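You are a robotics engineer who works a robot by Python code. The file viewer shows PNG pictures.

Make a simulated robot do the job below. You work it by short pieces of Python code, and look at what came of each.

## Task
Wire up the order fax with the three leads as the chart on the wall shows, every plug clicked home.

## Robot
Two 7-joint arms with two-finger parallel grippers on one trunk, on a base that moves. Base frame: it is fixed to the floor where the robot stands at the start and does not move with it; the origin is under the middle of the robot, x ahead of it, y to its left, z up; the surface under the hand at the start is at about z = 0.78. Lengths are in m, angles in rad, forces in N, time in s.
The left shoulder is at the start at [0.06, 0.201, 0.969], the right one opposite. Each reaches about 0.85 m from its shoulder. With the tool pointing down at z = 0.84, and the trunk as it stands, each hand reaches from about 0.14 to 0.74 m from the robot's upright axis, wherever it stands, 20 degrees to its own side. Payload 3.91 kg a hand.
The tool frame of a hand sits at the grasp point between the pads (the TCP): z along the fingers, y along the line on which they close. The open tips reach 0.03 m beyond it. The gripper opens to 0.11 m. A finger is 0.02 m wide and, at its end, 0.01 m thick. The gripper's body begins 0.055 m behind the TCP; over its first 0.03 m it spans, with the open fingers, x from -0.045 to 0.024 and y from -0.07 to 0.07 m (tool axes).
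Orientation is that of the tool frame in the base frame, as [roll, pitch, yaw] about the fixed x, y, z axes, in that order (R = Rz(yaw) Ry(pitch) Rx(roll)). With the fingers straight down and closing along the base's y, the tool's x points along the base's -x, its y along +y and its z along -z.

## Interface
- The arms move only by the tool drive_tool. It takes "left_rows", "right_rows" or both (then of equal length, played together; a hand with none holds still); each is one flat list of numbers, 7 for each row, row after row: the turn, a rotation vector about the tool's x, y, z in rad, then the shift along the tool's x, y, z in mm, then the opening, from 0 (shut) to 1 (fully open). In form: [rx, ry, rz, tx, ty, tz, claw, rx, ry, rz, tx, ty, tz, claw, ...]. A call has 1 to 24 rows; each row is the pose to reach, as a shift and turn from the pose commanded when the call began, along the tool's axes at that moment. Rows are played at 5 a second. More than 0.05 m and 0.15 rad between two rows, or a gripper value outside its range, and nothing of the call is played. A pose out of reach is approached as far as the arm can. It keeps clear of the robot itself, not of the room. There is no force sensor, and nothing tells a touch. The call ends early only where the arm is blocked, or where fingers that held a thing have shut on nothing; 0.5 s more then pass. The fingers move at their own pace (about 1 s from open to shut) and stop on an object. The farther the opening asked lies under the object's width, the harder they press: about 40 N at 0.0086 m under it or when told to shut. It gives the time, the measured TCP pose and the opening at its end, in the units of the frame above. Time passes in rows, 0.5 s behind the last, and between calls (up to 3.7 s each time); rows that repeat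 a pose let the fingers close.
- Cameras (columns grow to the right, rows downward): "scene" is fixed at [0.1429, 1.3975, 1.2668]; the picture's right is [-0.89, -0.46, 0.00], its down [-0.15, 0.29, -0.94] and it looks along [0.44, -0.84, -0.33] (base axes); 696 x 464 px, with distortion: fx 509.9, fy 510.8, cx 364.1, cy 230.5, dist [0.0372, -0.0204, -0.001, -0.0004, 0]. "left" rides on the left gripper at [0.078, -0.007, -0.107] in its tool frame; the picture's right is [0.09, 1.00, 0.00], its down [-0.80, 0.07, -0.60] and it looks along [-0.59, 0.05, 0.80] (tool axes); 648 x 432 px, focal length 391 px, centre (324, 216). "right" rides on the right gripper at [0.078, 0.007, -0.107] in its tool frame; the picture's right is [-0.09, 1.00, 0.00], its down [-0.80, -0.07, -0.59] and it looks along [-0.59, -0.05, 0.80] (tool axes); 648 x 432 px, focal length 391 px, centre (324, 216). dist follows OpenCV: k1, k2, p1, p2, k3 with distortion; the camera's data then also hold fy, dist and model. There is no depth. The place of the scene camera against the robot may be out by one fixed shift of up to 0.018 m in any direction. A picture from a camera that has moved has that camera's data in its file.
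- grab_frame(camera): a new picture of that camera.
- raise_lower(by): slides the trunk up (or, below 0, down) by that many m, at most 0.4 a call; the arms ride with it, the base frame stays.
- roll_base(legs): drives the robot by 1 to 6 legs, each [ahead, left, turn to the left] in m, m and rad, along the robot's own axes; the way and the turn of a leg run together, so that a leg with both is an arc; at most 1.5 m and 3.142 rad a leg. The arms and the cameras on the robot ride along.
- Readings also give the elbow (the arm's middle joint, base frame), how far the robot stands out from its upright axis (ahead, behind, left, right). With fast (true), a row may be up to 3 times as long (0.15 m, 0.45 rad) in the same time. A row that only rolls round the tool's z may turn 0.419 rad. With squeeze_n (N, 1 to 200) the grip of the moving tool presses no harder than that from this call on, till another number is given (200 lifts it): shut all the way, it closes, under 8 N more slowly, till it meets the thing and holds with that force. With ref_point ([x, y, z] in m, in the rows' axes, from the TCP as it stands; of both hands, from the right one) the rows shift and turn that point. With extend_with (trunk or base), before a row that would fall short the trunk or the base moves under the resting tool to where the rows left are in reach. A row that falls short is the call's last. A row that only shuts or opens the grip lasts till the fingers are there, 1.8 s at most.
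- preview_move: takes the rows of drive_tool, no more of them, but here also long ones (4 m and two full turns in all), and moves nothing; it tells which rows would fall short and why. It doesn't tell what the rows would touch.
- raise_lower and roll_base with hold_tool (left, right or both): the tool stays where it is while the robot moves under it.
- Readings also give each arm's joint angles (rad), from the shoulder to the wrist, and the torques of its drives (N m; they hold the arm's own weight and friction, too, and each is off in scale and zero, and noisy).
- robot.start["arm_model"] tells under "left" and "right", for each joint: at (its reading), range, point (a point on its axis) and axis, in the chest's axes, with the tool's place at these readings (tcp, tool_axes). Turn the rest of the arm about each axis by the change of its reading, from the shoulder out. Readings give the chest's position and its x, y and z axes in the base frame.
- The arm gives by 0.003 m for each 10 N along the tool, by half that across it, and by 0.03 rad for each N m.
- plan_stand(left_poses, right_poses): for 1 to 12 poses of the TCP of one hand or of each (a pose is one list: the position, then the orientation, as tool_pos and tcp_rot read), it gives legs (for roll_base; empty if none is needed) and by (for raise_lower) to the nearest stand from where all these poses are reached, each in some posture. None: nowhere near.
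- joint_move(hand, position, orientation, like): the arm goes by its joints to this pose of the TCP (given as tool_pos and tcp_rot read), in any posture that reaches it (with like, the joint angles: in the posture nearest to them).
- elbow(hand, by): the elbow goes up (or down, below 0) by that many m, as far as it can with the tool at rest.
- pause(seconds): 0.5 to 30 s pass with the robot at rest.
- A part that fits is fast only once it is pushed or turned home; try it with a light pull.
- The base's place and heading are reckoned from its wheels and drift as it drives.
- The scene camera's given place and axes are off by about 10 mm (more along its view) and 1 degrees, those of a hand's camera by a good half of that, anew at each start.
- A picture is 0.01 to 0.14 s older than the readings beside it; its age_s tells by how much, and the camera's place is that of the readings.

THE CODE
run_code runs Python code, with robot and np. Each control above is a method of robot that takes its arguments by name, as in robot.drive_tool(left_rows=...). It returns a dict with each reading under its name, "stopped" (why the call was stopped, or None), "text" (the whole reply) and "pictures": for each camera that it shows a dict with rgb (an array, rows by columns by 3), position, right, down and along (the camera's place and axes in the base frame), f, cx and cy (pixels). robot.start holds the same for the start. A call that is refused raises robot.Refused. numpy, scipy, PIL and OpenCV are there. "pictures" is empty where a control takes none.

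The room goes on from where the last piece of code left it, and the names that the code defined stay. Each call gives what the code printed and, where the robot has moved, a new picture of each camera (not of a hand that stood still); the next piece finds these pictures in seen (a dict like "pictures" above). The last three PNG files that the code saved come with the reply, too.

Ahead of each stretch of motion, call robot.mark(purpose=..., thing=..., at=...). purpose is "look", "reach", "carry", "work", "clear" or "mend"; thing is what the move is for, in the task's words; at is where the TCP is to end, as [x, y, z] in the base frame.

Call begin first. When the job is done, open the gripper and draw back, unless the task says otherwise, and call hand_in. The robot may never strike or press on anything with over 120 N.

Request:
begin()

```text
The code runs in /workdir/runs/start0.
time: 0.0
left_tool_pos: [0.3258, 0.4108, 1.1031]
left_tcp_rot: [-3.139, -0.001, -3.141]
left_finger_gap: 0.1099
left_joint angles: [0.206, -0.094, -0.079, 1.485, -0.344, 1.644, -0.328]
left_joint torques: [-2.05, -6.9, 1.19, -6.77, 0.06, -0.01, -0.02]
left_elbow: [0.0295, 0.3094, 1.2857]
right_tool_pos: [0.4449, 0.0097, 1.0865]
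right_tcp_rot: [-3.138, 0.0, 3.142]
right_finger_gap: 0.1097
right_joint angles: [-0.819, 0.586, -0.246, 1.161, -0.152, 1.609, 0.607]
right_joint torques: [-4.52, -13.79, 0.95, -8.19, 0.04, 0.05, -0.04]
right_elbow: [0.1889, -0.1713, 1.2813]
trunk travel left (down, up): [-0.413, 0.177]
robot x, y, heading: [-0.0038, 0.0041, -0.0]
stands out: [0.498, 0.287, 0.482, 0.298]
chest position: [0.0023, 0.0015, 0.9683]
chest axes: [[1.0, 0.0, -0.0013], [0.0, 1.0, -0.001], [0.0013, 0.001, 1.0]]
at 0 s; pictures: scene, right, left
```

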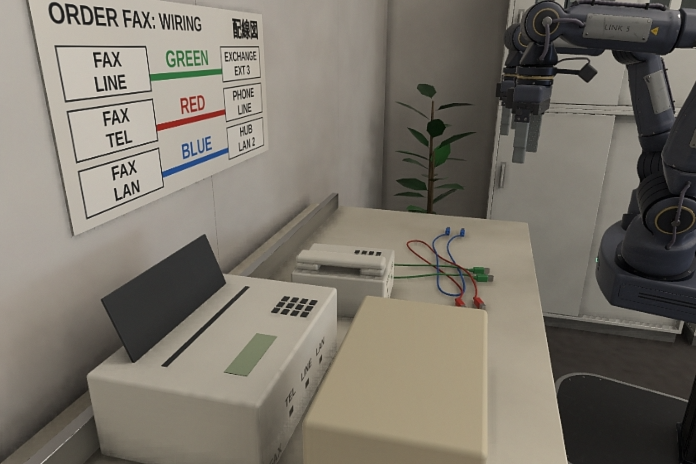

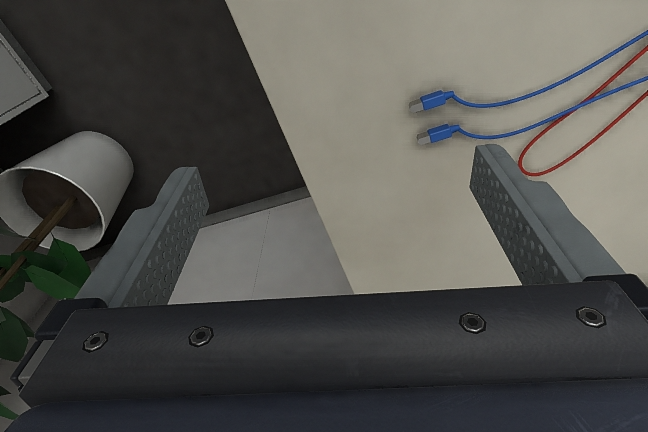

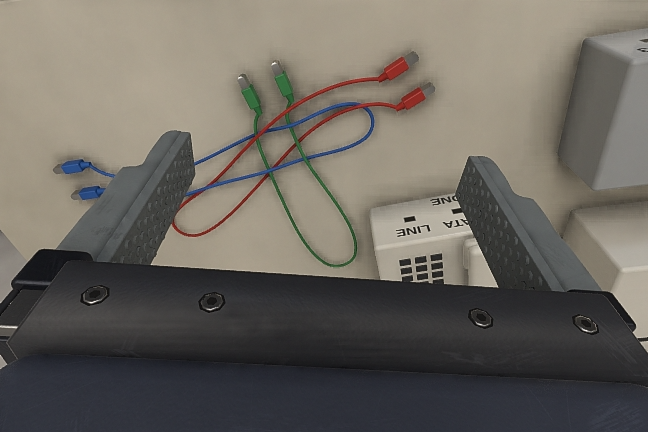

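```python
from PIL import Image
import cv2
s=robot.start
print(s.keys())
for k,v in s.items():
    if k not in('pictures','text'): print(k,v)
for c,p in s['pictures'].items():
    print(c,{k:v for k,v in p.items() if k!='rgb'})
    Image.fromarray(p['rgb']).resize((p['rgb'].shape[1]*2,p['rgb'].shape[0]*2),Image.LANCZOS).save(f'{c}0.png')
```

```text
dict_keys(['stopped', 'text', 'time', 'left_tool_pos', 'left_tcp_rot', 'left_finger_gap', 'left_joint angles', 'left_joint torques', 'left_elbow', 'right_tool_pos', 'right_tcp_rot', 'right_finger_gap', 'right_joint angles', 'right_joint torques', 'right_elbow', 'trunk travel left (down, up)', 'robot x, y, heading', 'stands out', 'chest position', 'chest axes', 'pictures', 'arm_model'])
stopped None
time 0.0
left_tool_pos [0.3258, 0.4108, 1.1031]
left_tcp_rot [-3.139, -0.001, -3.141]
left_finger_gap 0.1099
left_joint angles [0.206, -0.094, -0.079, 1.485, -0.344, 1.644, -0.328]
left_joint torques [-2.05, -6.9, 1.19, -6.77, 0.06, -0.01, -0.02]
left_elbow [0.0295, 0.3094, 1.2857]
right_tool_pos [0.4449, 0.0097, 1.0865]
right_tcp_rot [-3.138, 0.0, 3.142]
right_finger_gap 0.1097
right_joint angles [-0.819, 0.586, -0.246, 1.161, -0.152, 1.609, 0.607]
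right_joint torques [-4.52, -13.79, 0.95, -8.19, 0.04, 0.05, -0.04]
right_elbow [0.1889, -0.1713, 1.2813]
trunk travel left (down, up) [-0.413, 0.177]
robot x, y, heading [-0.0038, 0.0041, -0.0]
stands out [0.498, 0.287, 0.482, 0.298]
chest position [0.0023, 0.0015, 0.9683]
chest axes [[1.0, 0.0, -0.0013], [0.0, 1.0, -0.001], [0.0013, 0.001, 1.0]]
arm_model {'left': {'at': [0.20595, -0.09477, -0.07802, 1.48597, -0.34366, 1.64323, -0.32777], 'range': [[-2.25147, 2.25147], [-1.46608, 2.05949], [-2.56563, 2.56563], [0.03491, 2.6529], [-2.86234, 2.86234], [-2.00713, 2.00713], [-3.00197, 3.00197]], 'point': [[0.0589, 0.1454, -0.1507], [0.0587, 0.2005, 0.0005], [0.0492, 0.2332, 0.096], [0.027, 0.3094, 0.3189], [0.1213, 0.3415, 0.3263], [0.3216, 0.4096, 0.342], [0.3217, 0.4096, 0.272]], 'axis': [[-0.0012, 0.342, 0.9397], [-0.2041, 0.9198, -0.335], [0.0939, -0.3223, -0.942], [-0.2795, 0.8996, -0.3356], [-0.9442, -0.321, -0.0742], [-0.322, 0.9468, 0.0004], [-0.0016, -0.001, 1.0]], 'slides': [False, False, False, False, False, False, False], 'tcp': [0.3219, 0.4098, 0.137], 'tool_axes': [[-1.0, 0.0, -0.0016], [0.0, 1.0, 0.001], [0.0016, 0.001, -1.0]]}, 'right': {'at': [-0.81769, 0.58695, -0.24592, 1.16012, -0.15237, 1.6085, 0.60772], 'range': [[-2.25147, 2.25147], [-1.46608, 2.05949], [-2.56563, 2.56563], [0.03491, 2.6529], [-2.86234, 2.86234], [-2.00713, 2.00713], [-3.00197, 3.00197]], 'point': [[0.0589, -0.147, -0.151], [0.0587, -0.2023, 0.0001], [0.097, -0.1929, 0.0935], [0.1863, -0.1708, 0.3115], [0.2682, -0.1139, 0.3154], [0.4423, 0.0071, 0.3238], [0.4424, 0.0072, 0.2538]], 'axis': [[0.0012, 0.3438, -0.9391], [-0.7299, 0.6422, 0.2342], [0.3775, 0.0931, 0.9213], [-0.5692, 0.8081, 0.1516], [0.8204, 0.5705, 0.0394], [-0.5709, 0.821, -0.0001], [0.0015, 0.0009, -1.0]], 'slides': [False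, False, False, False, False, False, False], 'tcp': [0.4426, 0.0073, 0.1188], 'tool_axes': [[-1.0, 0.0001, -0.0015], [0.0001, 1.0, 0.0009], [0.0015, 0.0009, -1.0]]}}
scene {'position': array([0.1429, 1.3975, 1.2668]), 'right': array([-0.8855, -0.4646,  0.    ]), 'down': array([-0.1542,  0.2939, -0.9433]), 'along': array([ 0.4383, -0.8353, -0.3319]), 'f': 509.9, 'cx': 364.1, 'cy': 230.5, 'fy': 510.8, 'dist': array([ 0.0372, -0.0204, -0.001 , -0.0004,  0.    ]), 'model': 'radial', 'age_s': 0.136}
right {'position': array([0.368 , 0.0167, 1.1924]), 'right': array([ 0.088 ,  0.9961, -0.0021]), 'down': array([ 0.8019, -0.0695,  0.5934]), 'along': array([ 0.591 , -0.0539, -0.8049]), 'f': 391.1, 'cx': 324.0, 'cy': 216.0, 'age_s': 0.123}
left {'position': array([0.2457, 0.4057, 1.2105]), 'right': array([-0.0889,  0.996 , -0.0013]), 'down': array([0.8012, 0.0723, 0.594 ]), 'along': array([ 0.5917,  0.0518, -0.8045]), 'f': 391.1, 'cx': 324.0, 'cy': 216.0, 'age_s': 0.133}
at 0 s; pictures: scene0.png, right0.png, left0.png
```

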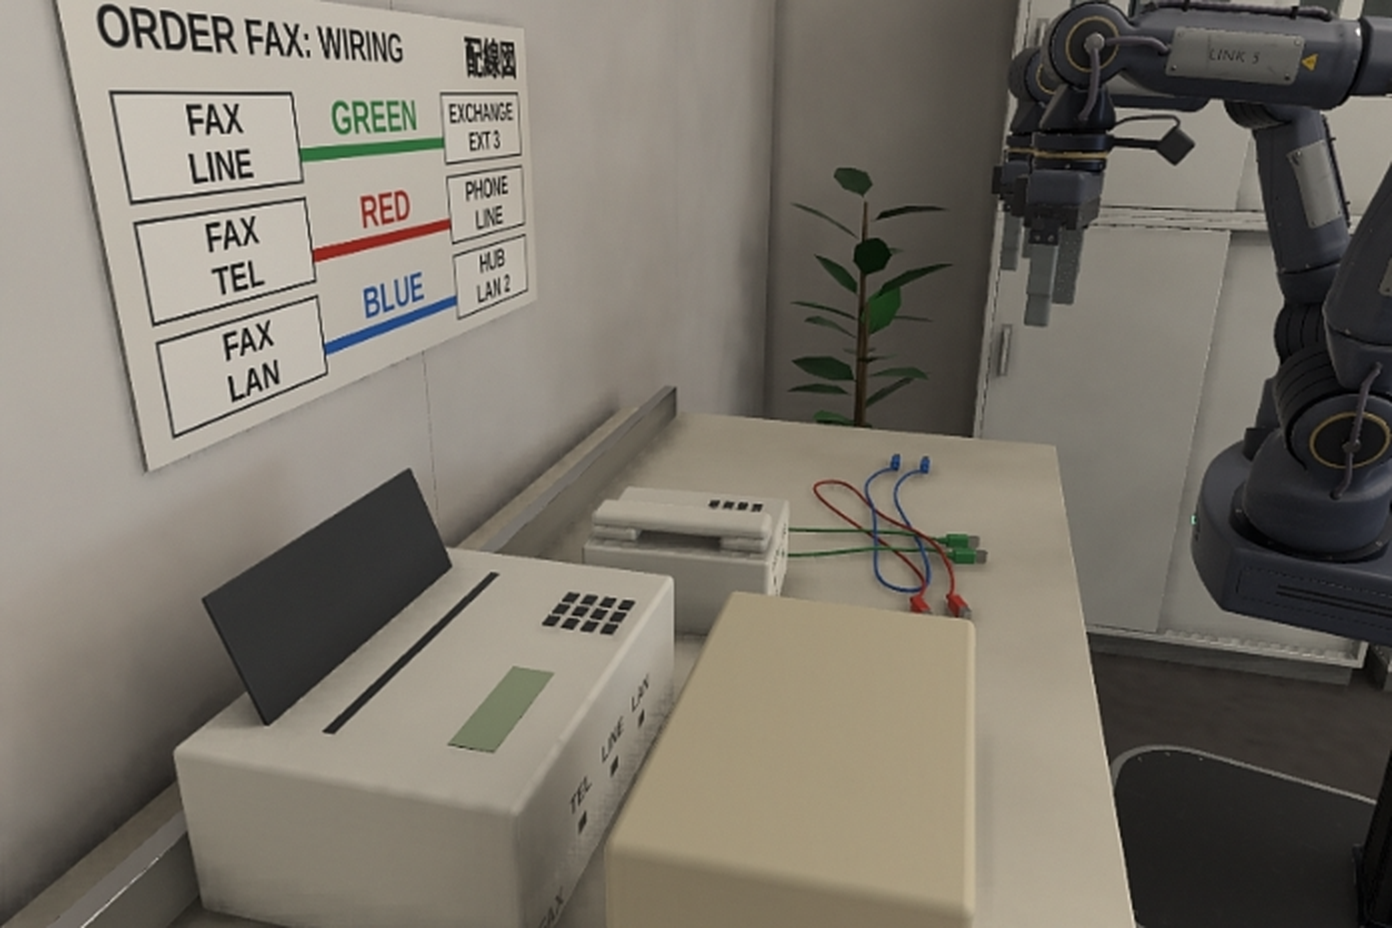

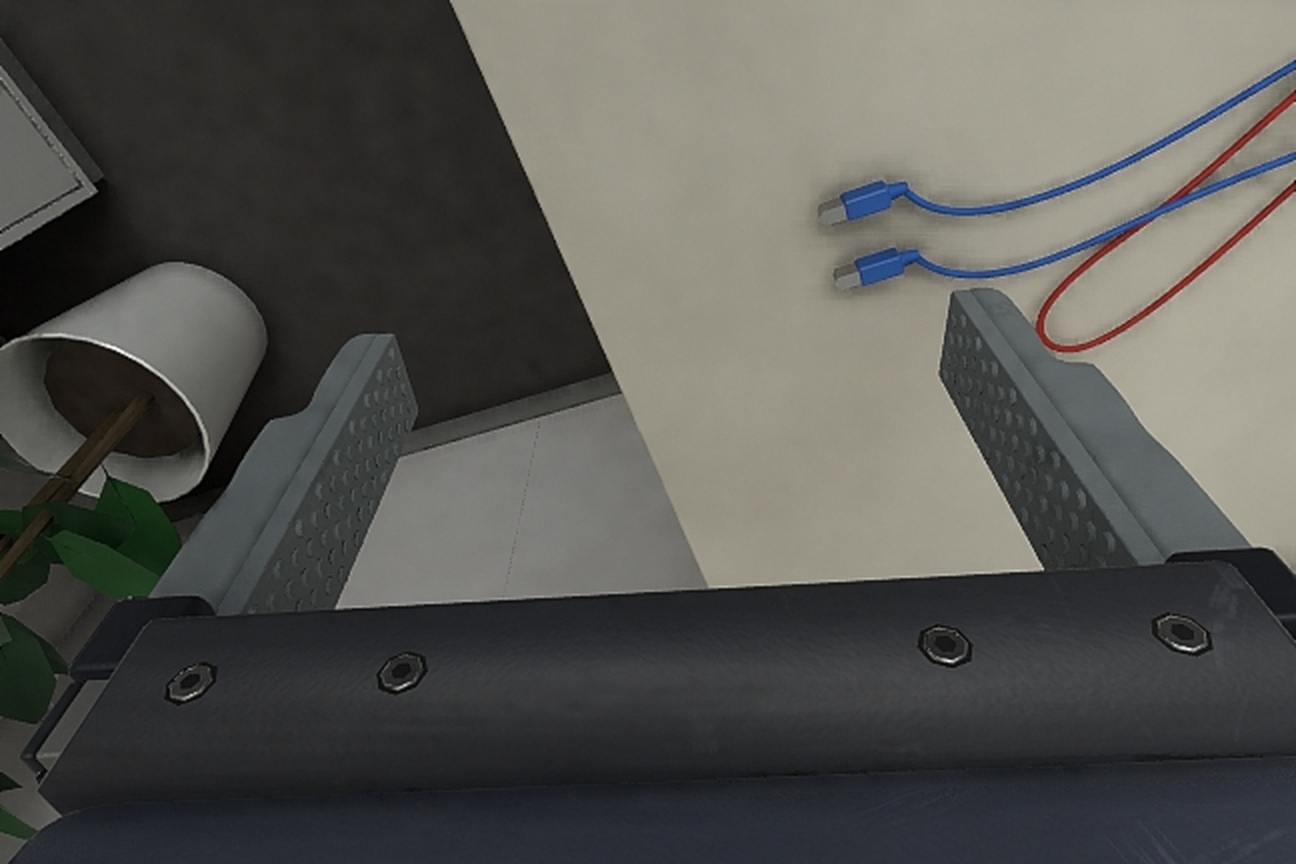

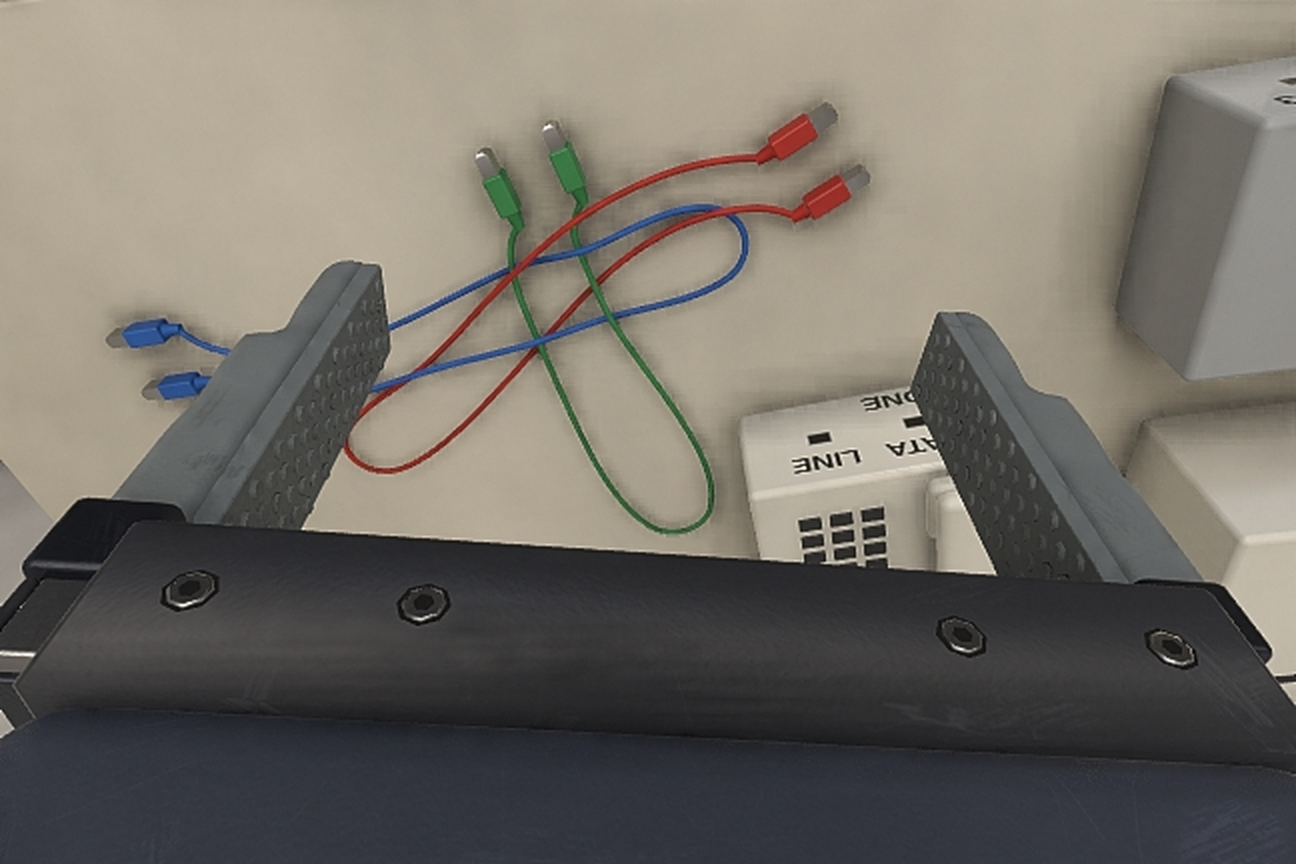

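```python
from scipy.spatial.transform import Rotation as Rot
np.set_printoptions(precision=4,suppress=True)
P0=s['pictures']
def ray(p,u,v):
    if 'dist' in p:
        K=np.array([[p['f'],0,p['cx']],[0,p['fy'],p['cy']],[0,0,1]])
        x,y=cv2.undistortPoints(np.array([[[u,v]]],float),K,np.array(p['dist']))[0,0]
    else:
        x=(u-p['cx'])/p['f']; y=(v-p['cy'])/p['f']
    d=x*np.array(p['right'])+y*np.array(p['down'])+np.array(p['along'])
    return np.array(p['position']),d/np.linalg.norm(d)
def onz(p,u,v,z=0.78):
    o,d=ray(p,u,v); return o+d*(z-o[2])/d[2]
def proj(p,X):
    X=np.atleast_2d(X)-p['position']
    x=X@p['right']/(X@p['along']); y=X@p['down']/(X@p['along'])
    if 'dist' in p:
        k1,k2,p1,p2,k3=p['dist']; r=x*x+y*y; f=1+k1*r+k2*r*r
        x,y=x*f+2*p1*x*y+p2*(r+2*x*x),y*f+p1*(r+2*y*y)+2*p2*x*y
    return np.stack([p['cx']+p['f']*x,p['cy']+p.get('fy',p['f'])*y],1)
def tri(obs):
    A=np.zeros((3,3));b=np.zeros(3)
    for p,u,v in obs:
        o,d=ray(p,u,v);M=np.eye(3)-np.outer(d,d);A+=M;b+=M@o
    X=np.linalg.solve(A,b)
    return X,[np.round(proj(p,X)[0]-(u,v),1) for p,u,v in obs]
S,L,R_=P0['scene'],P0['left'],P0['right']
print('blue1',tri([(S,462,232),(L,73,166),(R_,434,100)]))
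print('blue1 LR',tri([(L,73,166),(R_,434,100)]))
print('blue2 LR',tri([(L,90,193),(R_,440,133)]))
print('green1',tri([(S,479,270),(L,250,96)]))
print('red',tri([(S,478,302),(L,396,68)]))
for n,uv in dict(deskFR=(528,222),deskF=(567,463),deskBR=(338,206)).items(): print(n,onz(S,*uv))
for n,uv in dict(g1=(584,39),g2=(559,153),ph1=(370,208),ph2=(455,194),fax1=(572,211),fax2=(647,201)).items(): print(n,onz(L,*uv))
for n,uv in dict(e1=(225,0),e2=(354,293)).items(): print(n,onz(R_,*uv))
print('phone top corner',tri([(S,394,250),(L,375,249)]))
print('fax top corner',tri([(S,336,289),(L,620,271)]))
for z in (0.86,0.9,0.94,0.98):
    print(z,[onz(S,*uv,z) for uv in [(367,296),(487,310),(485,458),(305,424)]])
```

```text
blue1 (array([0.5135, 0.1176, 0.7975]), [array([0.1, 1.9]), array([-4. ,  7.6]), array([ 2. , -6.4])])
blue1 LR (array([0.5176, 0.1169, 0.7852]), [array([1.6, 5.4]), array([-1.6, -6.4])])
blue2 LR (array([0.5568, 0.1267, 0.7847]), [array([1.1, 4.8]), array([-1.5, -5.5])])
green1 (array([0.4012, 0.3395, 0.7987]), [array([1.6, 0.8]), array([0.2, 3.8])])
red (array([0.3599, 0.4899, 0.7969]), [array([2.3, 1. ]), array([-0.3,  4.9])])
deskFR [ 0.3847 -0.1244  0.78  ]
deskF [0.1555 0.8282 0.78  ]
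deskBR [ 0.9767 -0.0045  0.78  ]
g1 [0.3138 0.6787 0.78  ]
g2 [0.4412 0.7108 0.78  ]
ph1 [0.5434 0.494  0.78  ]
ph2 [0.5111 0.6015 0.78  ]
fax1 [0.5238 0.7671 0.78  ]
fax2 [0.4991 0.8587 0.78  ]
e1 [ 0.4138 -0.0808  0.78  ]
e2 [0.8208 0.022  0.78  ]
phone top corner (array([0.5437, 0.4912, 0.8717]), [array([1.8, 1.9]), array([-0. ,  4.7])])
fax top corner (array([0.5252, 0.7591, 0.9015]), [array([2.1, 2.4]), array([0.3, 4.7])])
0.86 [array([0.5144, 0.6786, 0.86  ]), array([0.3141, 0.6311, 0.86  ]), array([0.2306, 0.9552, 0.86  ]), array([0.4281, 1.0007, 0.86  ])]
0.9 [array([0.4778, 0.7493, 0.9   ]), array([0.2973, 0.7065, 0.9   ]), array([0.2219, 0.9987, 0.9   ]), array([0.4001, 1.0397, 0.9   ])]
0.94 [array([0.4413, 0.82  , 0.94  ]), array([0.2805, 0.7818, 0.94  ]), array([0.2133, 1.0422, 0.94  ]), array([0.3721, 1.0787, 0.94  ])]
0.98 [array([0.4048, 0.8907, 0.98  ]), array([0.2636, 0.8572, 0.98  ]), array([0.2047, 1.0857, 0.98  ]), array([0.344 , 1.1177, 0.98  ])]
at 0 s; pictures: none, as the robot has not moved
```

```python
def crop(p,box,k,name):
    im=Image.fromarray(p['rgb']).crop(box); im=im.resize((im.width*k,im.height*k),Image.BICUBIC); im.save(name); return im
def avg(cam,n=6):
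    ps=[robot.grab_frame(camera=cam)['pictures'][cam] for _ in range(n)]
    p=dict(ps[-1]); p['rgb']=np.mean([q['rgb'].astype(float) for q in ps],0).round().astype(np.uint8); return p
L0=avg('left');R0=avg('right');S0=avg('scene')
print(L0['position'],R0['position'])
crop(L0,(220,35,450,195),6,'a.png')
crop(R0,(395,75,495,160),10,'b.png')
crop(S0,(380,215,510,320),10,'c.png')
th=np.radians(13.5);U=np.array([np.cos(th),np.sin(th),0]);W=np.array([-np.sin(th),np.cos(th),0])
def onplane(p,u,v,n,c):
    o,d=ray(p,u,v); return o+d*(c-o@n)/(d@n)
for uv in [(320,359),(307,383),(291,411)]:
    X=onplane(S,*uv,U,0.688);print(X,X@W)
for uv in [(555,390),(575,373),(660,400)]: print(onz(S,*uv,0.0),onz(S,*uv,0.25))
```

```text
[0.2457 0.4057 1.2105] [0.368  0.0167 1.1924]
[0.5031 0.8516 0.8364] 0.7105729553681889
[0.4902 0.9055 0.8336] 0.7660695075372563
[0.4765 0.9625 0.8329] 0.8246660366061743
[ 0.2667 -0.4618  0.    ] [ 0.2422 -0.0949  0.25  ]
[ 0.2107 -0.619   0.    ] [ 0.1973 -0.2211  0.25  ]
[-0.0953 -0.5869  0.    ] [-0.0483 -0.1953  0.25  ]
at 0 s; pictures: a.png, b.png, c.png
```

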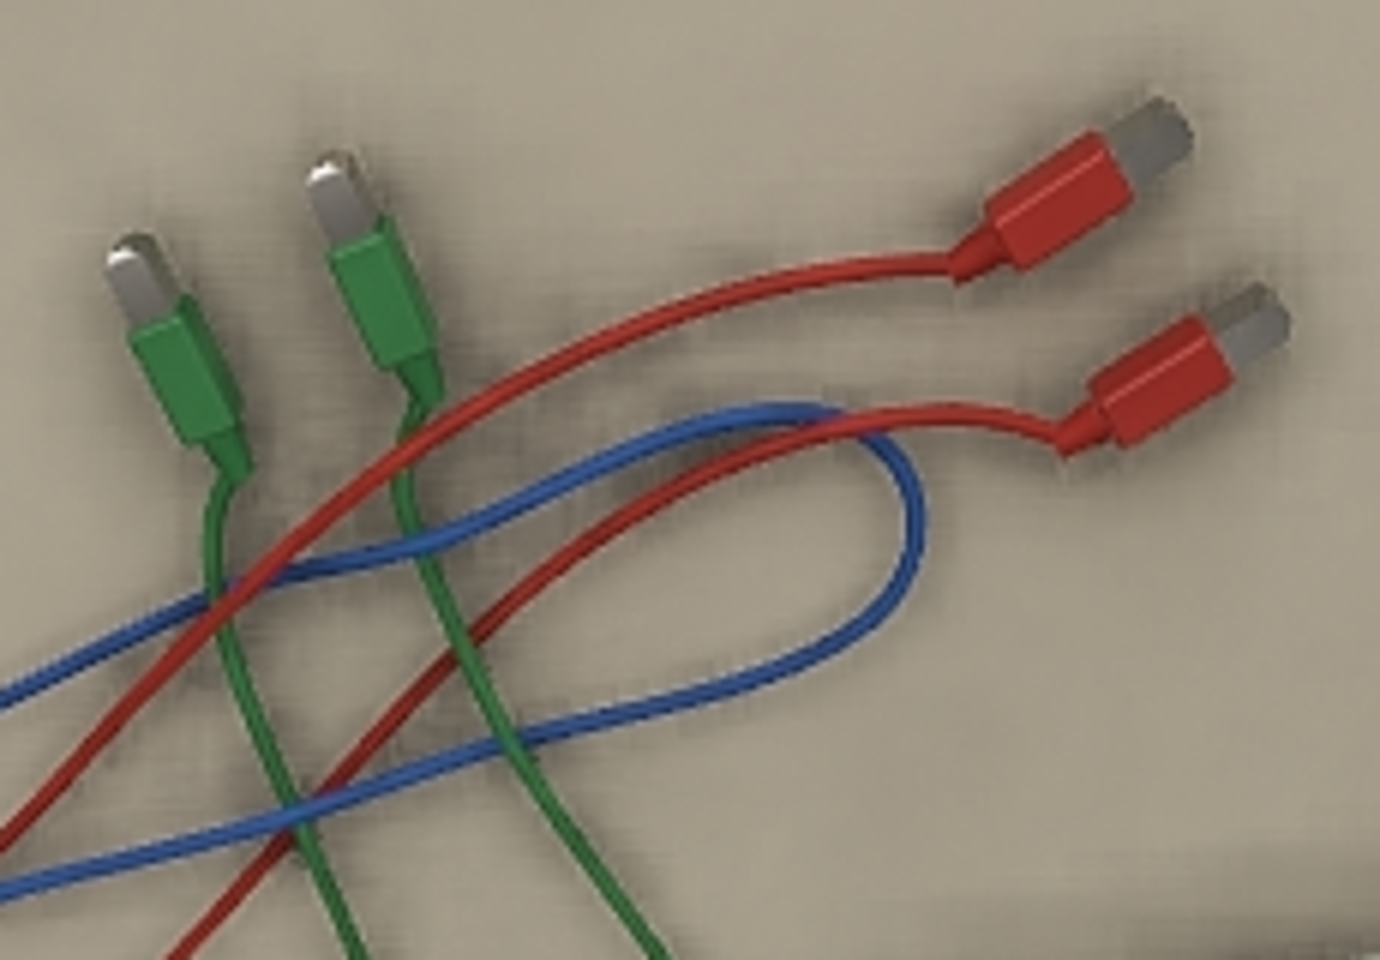

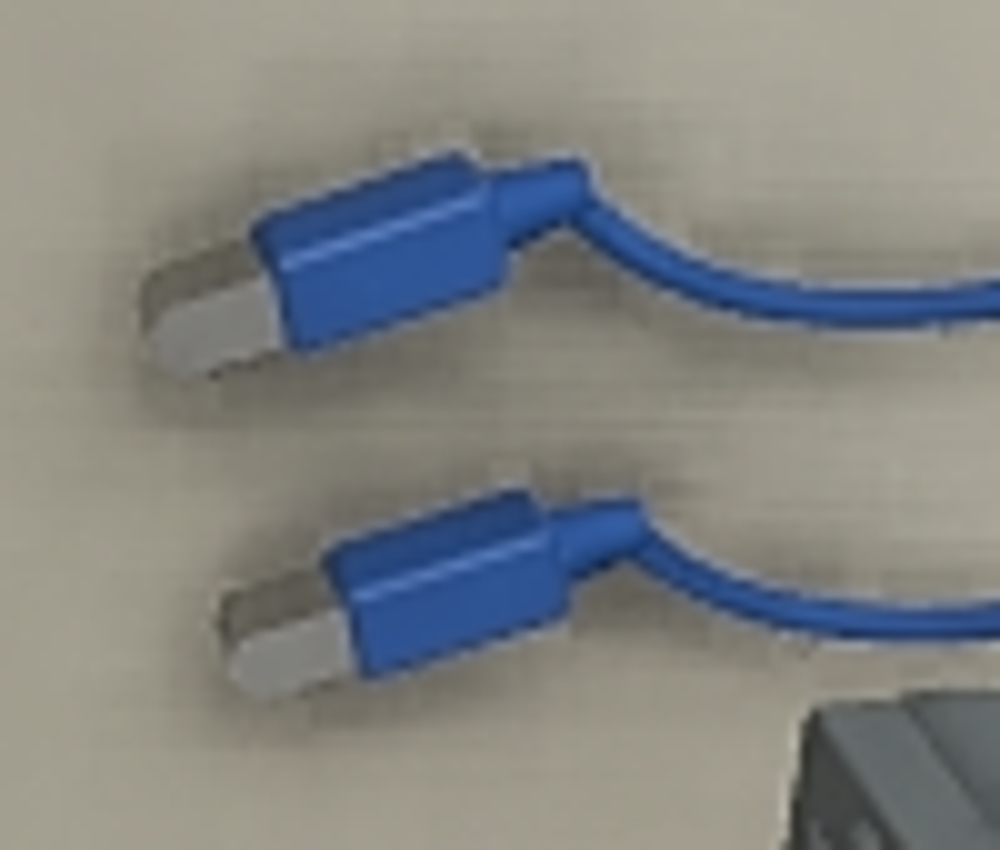

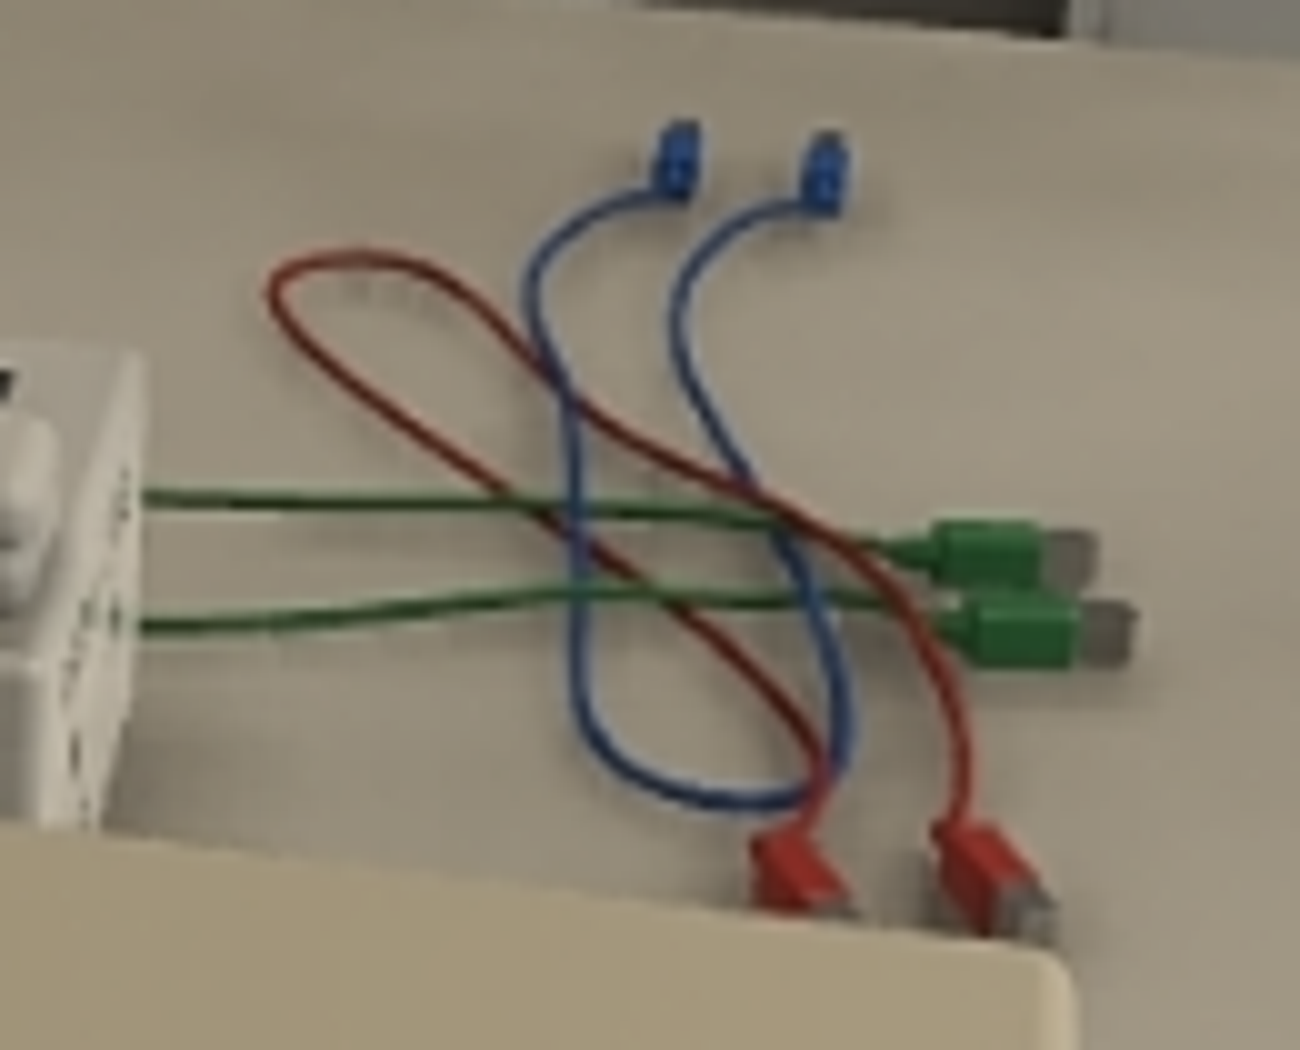

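```python
crop(L0,(385,190,475,245),14,'a.png')
crop(S0,(270,325,340,430),10,'b.png')
def uw(X): X=np.asarray(X); return np.array([X@U,X@W,X[2]])
def B(u,w,z): return u*U+w*W+np.array([0,0,z])
def topview(p,ur,wr,z,res=0.0006):
    us=np.arange(ur[1],ur[0],-res); ws=np.arange(wr[1],wr[0],-res)
    ww,uu=np.meshgrid(ws,us); X=uu[...,None]*U+ww[...,None]*W+np.array([0,0,z])
    q=proj(p,X.reshape(-1,3)).reshape(*uu.shape,2).astype(np.float32)
    im=cv2.remap(p['rgb'],q[...,0],q[...,1],cv2.INTER_CUBIC).copy()
    for u in np.arange(np.ceil(ur[0]*20)/20,ur[1],0.05):
        r=int((ur[1]-u)/res); cv2.line(im,(0,r),(12,r),(255,255,0),1); cv2.putText(im,'%.2f'%u,(14,r+4),0,0.45,(255,255,0),1)
        for w in np.arange(np.ceil(wr[0]*20)/20,wr[1],0.05):
            c=int((wr[1]-w)/res); cv2.circle(im,(c,r),1,(255,255,0),-1)
    for w in np.arange(np.ceil(wr[0]*20)/20,wr[1],0.05):
        c=int((wr[1]-w)/res); cv2.putText(im,'%.2f'%w,(c-16,14),0,0.45,(255,255,0),1)
    return im
Image.fromarray(topview(L0,(0.33,0.80),(-0.06,0.72),0.784)).save('c.png')
# blue plug 1 corners in right camera
c=lambda x,y:(395+x/10-0.5,75+y/10-0.5)
for z in (0.792,0.795):
    q=[onz(R0,*c(*a),z) for a in [(275,265),(485,195),(508,280),(295,355)]]
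    print([round(np.linalg.norm(q[i]-q[(i+1)%4]),4) for i in range(4)], onz(R0,*c(252,222),0.78)-q[0])
    q=[onz(R0,*c(*a),z) for a in [(150,325),(268,280),(282,345),(175,378)]]
    print([round(np.linalg.norm(q[i]-q[(i+1)%4]),4) for i in range(4)], onz(R0,*c(250,238),0.782)-q[1])
try:
    import mujoco; print('mj')
except Exception as e: print(e)
```

```text
[np.float64(0.0219), np.float64(0.0098), np.float64(0.0226), np.float64(0.0104)] [-0.0003 -0.0001 -0.012 ]
[np.float64(0.0127), np.float64(0.0075), np.float64(0.0114), np.float64(0.0067)] [-0.0009  0.     -0.01  ]
[np.float64(0.0217), np.float64(0.0098), np.float64(0.0224), np.float64(0.0103)] [ 0.0008  0.0006 -0.015 ]
[np.float64(0.0126), np.float64(0.0074), np.float64(0.0113), np.float64(0.0067)] [ 0.0003  0.0007 -0.013 ]
mj
at 0 s; pictures: a.png, b.png, c.png
```

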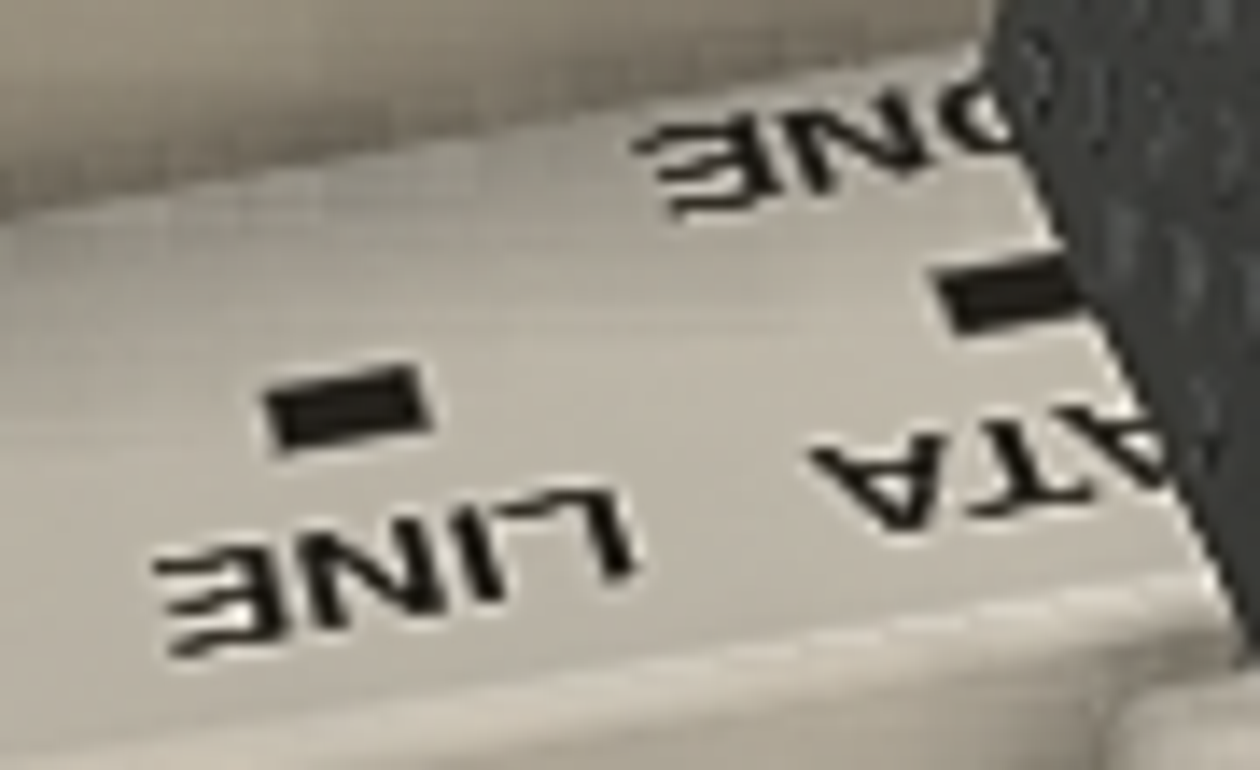

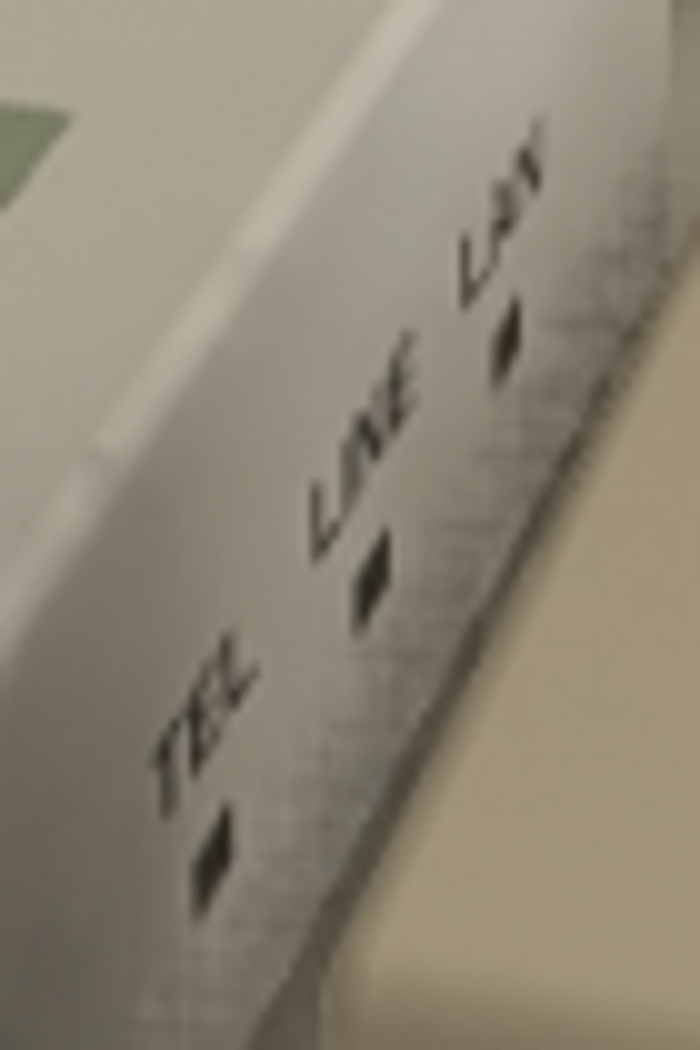

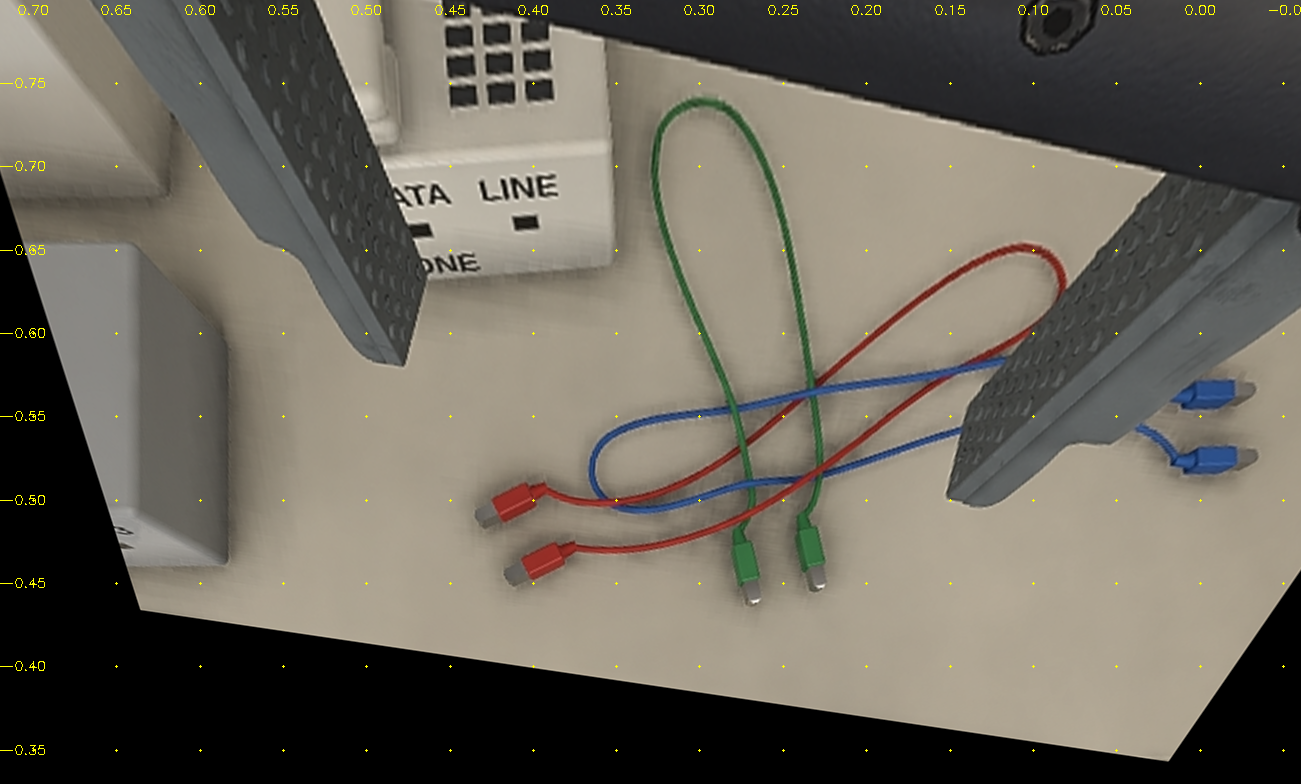

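```python
LOG=[]
ST=dict(s)
def rec(r,cams=(),n=4,tag=''):
    global ST
    ST={k:v for k,v in r.items() if k!='pictures'}
    out={}
    for c in cams: out[c]=avg(c,n)
    LOG.append(dict(tag=tag,st=ST,pics=out)); return out
LOG.append(dict(tag='start',st={k:v for k,v in s.items() if k!='pictures'},pics=dict(left=L0,right=R0,scene=S0)))
d=W[:2]*0.32
h=th/2; al=np.array([[np.cos(h),np.sin(h)],[-np.sin(h),np.cos(h)]])@d/(np.sin(h)/h)
robot.mark(purpose='reach',thing='the three leads',at=list(B(0.445,0.33,1.0865)))
r=robot.roll_base(legs=[[float(al[0]),float(al[1]),float(th)]])
print(r['text'])
P1=rec(r,('left','right','scene'),tag='stand1')
g=robot.grab_frame(camera='left'); print(g['text']); print(g.keys())
for c in ('left','right'): crop(P1[c],(0,0,648,432),2,c+'.png')
```

```text
time: 2.5
left_tool_pos: [0.1537, 0.7828, 1.1048]
left_tcp_rot: [3.141, -0.001, -2.92]
left_finger_gap: 0.1099
left_joint angles: [0.206, -0.094, -0.079, 1.485, -0.342, 1.644, -0.33]
left_joint torques: [-1.71, -6.45, 1.13, -7.15, 0.11, -0.05, -0.04]
left_elbow: [-0.113, 0.6174, 1.2902]
right_tool_pos: [0.3588, 0.4149, 1.0855]
right_tcp_rot: [-3.139, -0.001, -2.922]
right_finger_gap: 0.1097
right_joint angles: [-0.817, 0.588, -0.246, 1.159, -0.152, 1.609, 0.607]
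right_joint torques: [-4.82, -13.65, 1.11, -9.06, 0.02, 0.18, 0.04]
right_elbow: [0.1461, 0.1834, 1.2805]
trunk travel left (down, up): [-0.413, 0.177]
robot x, y, heading: [-0.0737, 0.3044, 0.22]
stands out: [0.498, 0.287, 0.483, 0.298]
chest position: [-0.0747, 0.3097, 0.9695]
chest axes: [[0.976, 0.2177, -0.0013], [-0.2177, 0.976, -0.0012], [0.001, 0.0014, 1.0]]
taken
dict_keys(['stopped', 'text', 'taken', 'pictures'])
at 2 s; pictures: scene, right, left, left.png, right.png
```

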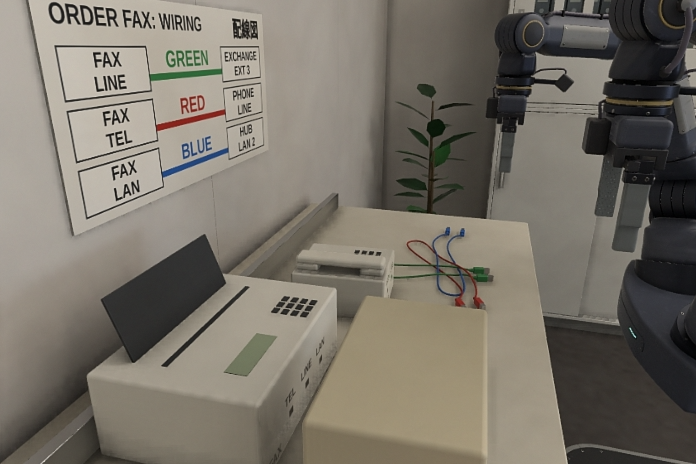

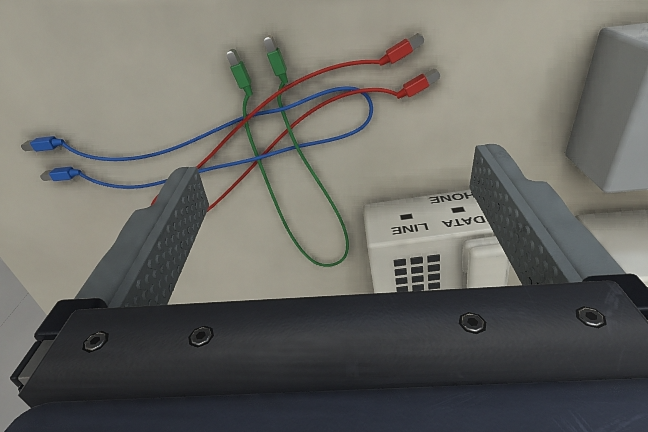

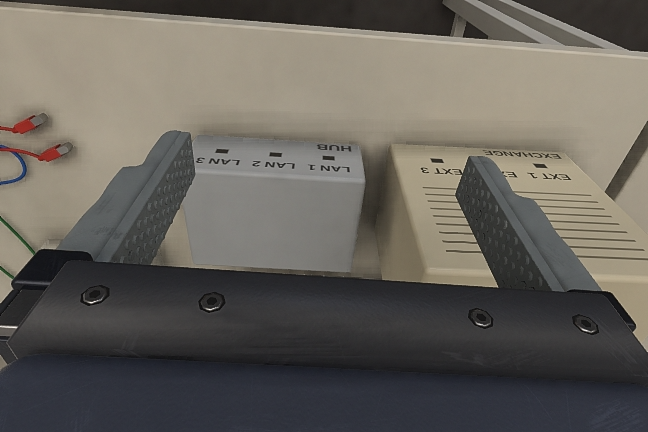

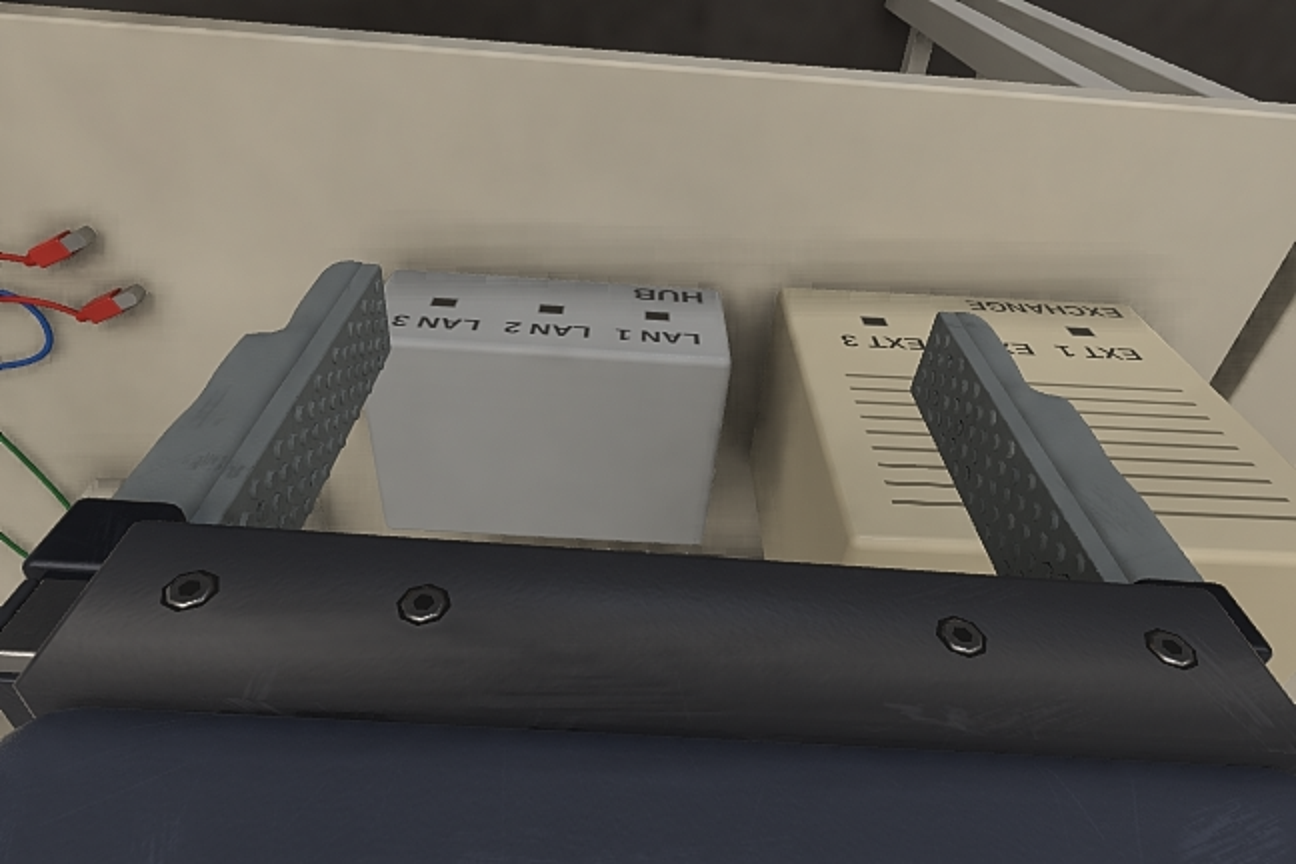

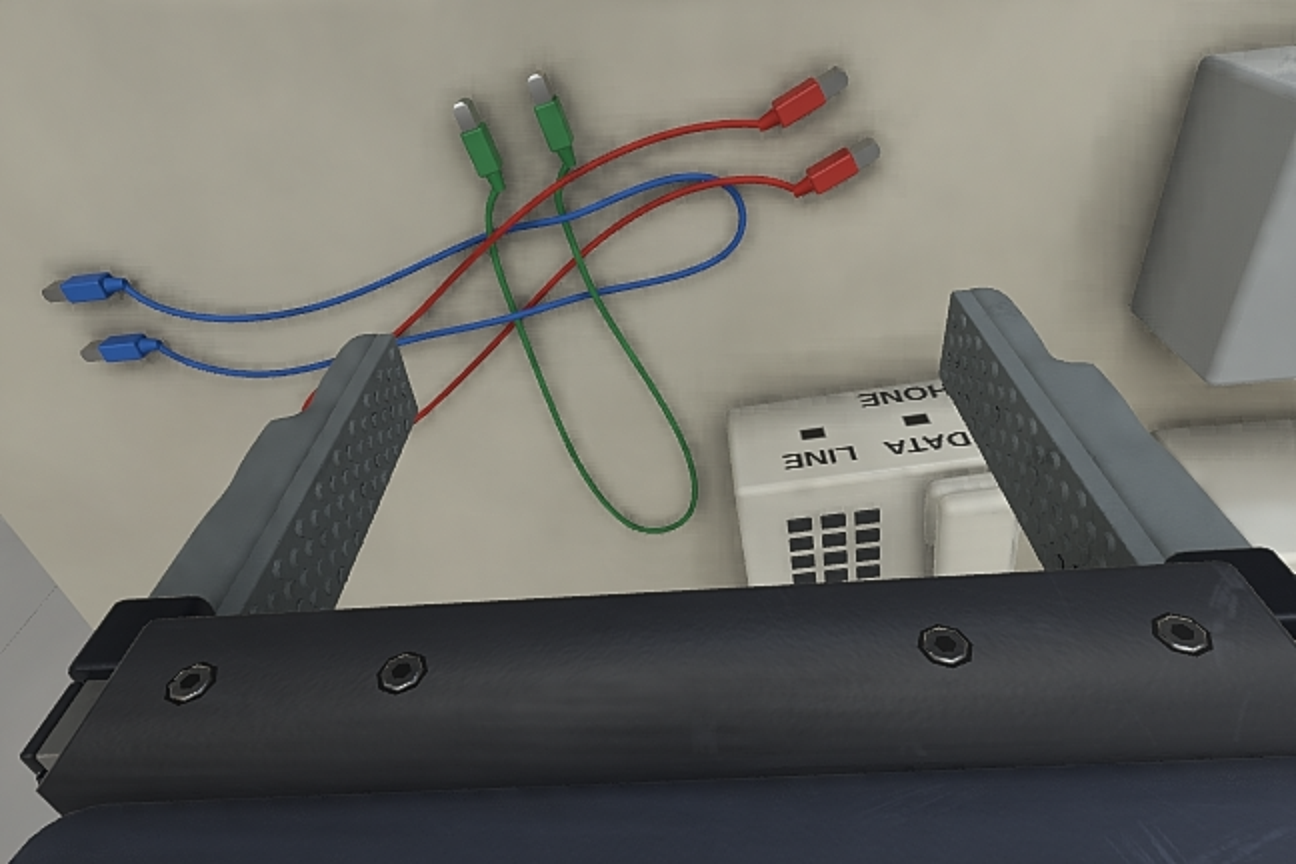

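```python
L1,R1,S1=P1['left'],P1['right'],P1['scene']
for n,uv in dict(hubBR=(198,135),hubBL=(360,142),exBR=(390,144),exBL=(566,152),exBackR=(376,222),edge1=(0,8),edge2=(647,57),gap1=(647,121),gap2=(606,190)).items(): print(n,uw(onz(L1,*uv)))
print('ex top front right',(lambda t:(uw(t[0]),t[1]))(tri([(L1,426,273),(S1,487,310)])))
ux=uw(onz(L1,390,144))[0]; uh=uw(onz(L1,280,138.5))[0]
print('ex top',uw(onplane(L1,426,273,U,ux)),'EXT3',uw(onplane(L1,437,160.5,U,ux)),'EXT1',uw(onplane(L1,540,165.5,U,ux)))
print('hub top',uw(onplane(L1,364,182,U,uh)),'LAN2',uw(onplane(L1,275.5,154.5,U,uh)))
for z in (0.97,0.98,0.99): print(z,[uw(onz(S1,*uv,z)) for uv in [(367,296),(487,310),(485,458),(305,424)]])
print('hub back',uw(onz(L1,351,271,0.86)),uw(onz(L1,194,263,0.86)))
print('fax top',[uw(onz(S1,*uv,0.90)) for uv in [(336,289),(258,406),(88,374),(226,274)]])
print('fax bot',uw(onz(R1,578,215)),uw(onz(R1,647,209)),uw(onz(L0,572,211)),uw(onz(L0,647,201)))
for z in (0,0.3,0.6): print('frame',z,uw(onz(L1,445,2,z)),uw(onz(L1,455,36,z)),uw(onz(L1,630,50,z)))
Image.fromarray(topview(L1,(0.25,0.70),(0.3,1.15),0.784,0.0007)).save('a.png')
crop(L1,(400,0,648,80),5,'b.png')
crop(L1,(0,100,100,180),12,'c.png')
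```

```text
hubBR [0.4614 0.5844 0.78  ]
hubBL [0.4565 0.7771 0.78  ]
exBR [0.4565 0.8134 0.78  ]
exBL [0.4516 1.0287 0.78  ]
exBackR [0.5744 0.8142 0.78  ]
edge1 [0.3394 0.4059 0.78  ]
edge2 [0.3382 1.0653 0.78  ]
gap1 [0.4063 1.1047 0.78  ]
gap2 [0.5009 1.1042 0.78  ]
ex top front right (array([0.4565, 0.8109, 0.9997]), [array([-0.3,  0.8]), array([0.4, 0.4])])
ex top [0.4565 0.8112 0.9989] EXT3 [0.4565 0.8626 0.8149] EXT1 [0.4565 0.9844 0.8106]
hub top [0.4589 0.7752 0.8683] LAN2 [0.4589 0.6803 0.8212]
0.97 [array([0.6062, 0.7523, 0.97  ]), array([0.456 , 0.7527, 0.97  ]), array([0.452 , 0.9969, 0.97  ]), array([0.5999, 0.9955, 0.97  ])]
0.98 [array([0.6014, 0.7716, 0.98  ]), array([0.4564, 0.772 , 0.98  ]), array([0.4524, 1.0079, 0.98  ]), array([0.5953, 1.0066, 0.98  ])]
0.99 [array([0.5967, 0.7909, 0.99  ]), array([0.4567, 0.7913, 0.99  ]), array([0.4528, 1.019 , 0.99  ]), array([0.5908, 1.0177, 0.99  ])]
hub back [0.5927 0.7773 0.86  ] [0.5934 0.5848 0.86  ]
fax top [array([0.6946, 0.605 , 0.9   ]), array([0.6915, 0.9032, 0.9   ]), array([0.9142, 0.8975, 0.9   ]), array([0.8978, 0.5947, 0.9   ])]
fax bot [0.7028 0.6257 0.78  ] [0.7019 0.7113 0.78  ] [0.6884 0.6236 0.78  ] [0.6857 0.7184 0.78  ]
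frame 0 [0.3915 1.0592 0.    ] [0.4744 1.1096 0.    ] [0.4751 1.6293 0.    ]
frame 0.3 [0.3575 0.9753 0.3   ] [0.4198 1.0132 0.3   ] [0.4204 1.4041 0.3   ]
frame 0.6 [0.3235 0.8914 0.6   ] [0.3653 0.9168 0.6   ] [0.3656 1.1789 0.6   ]
at 2 s; pictures: a.png, b.png, c.png
```

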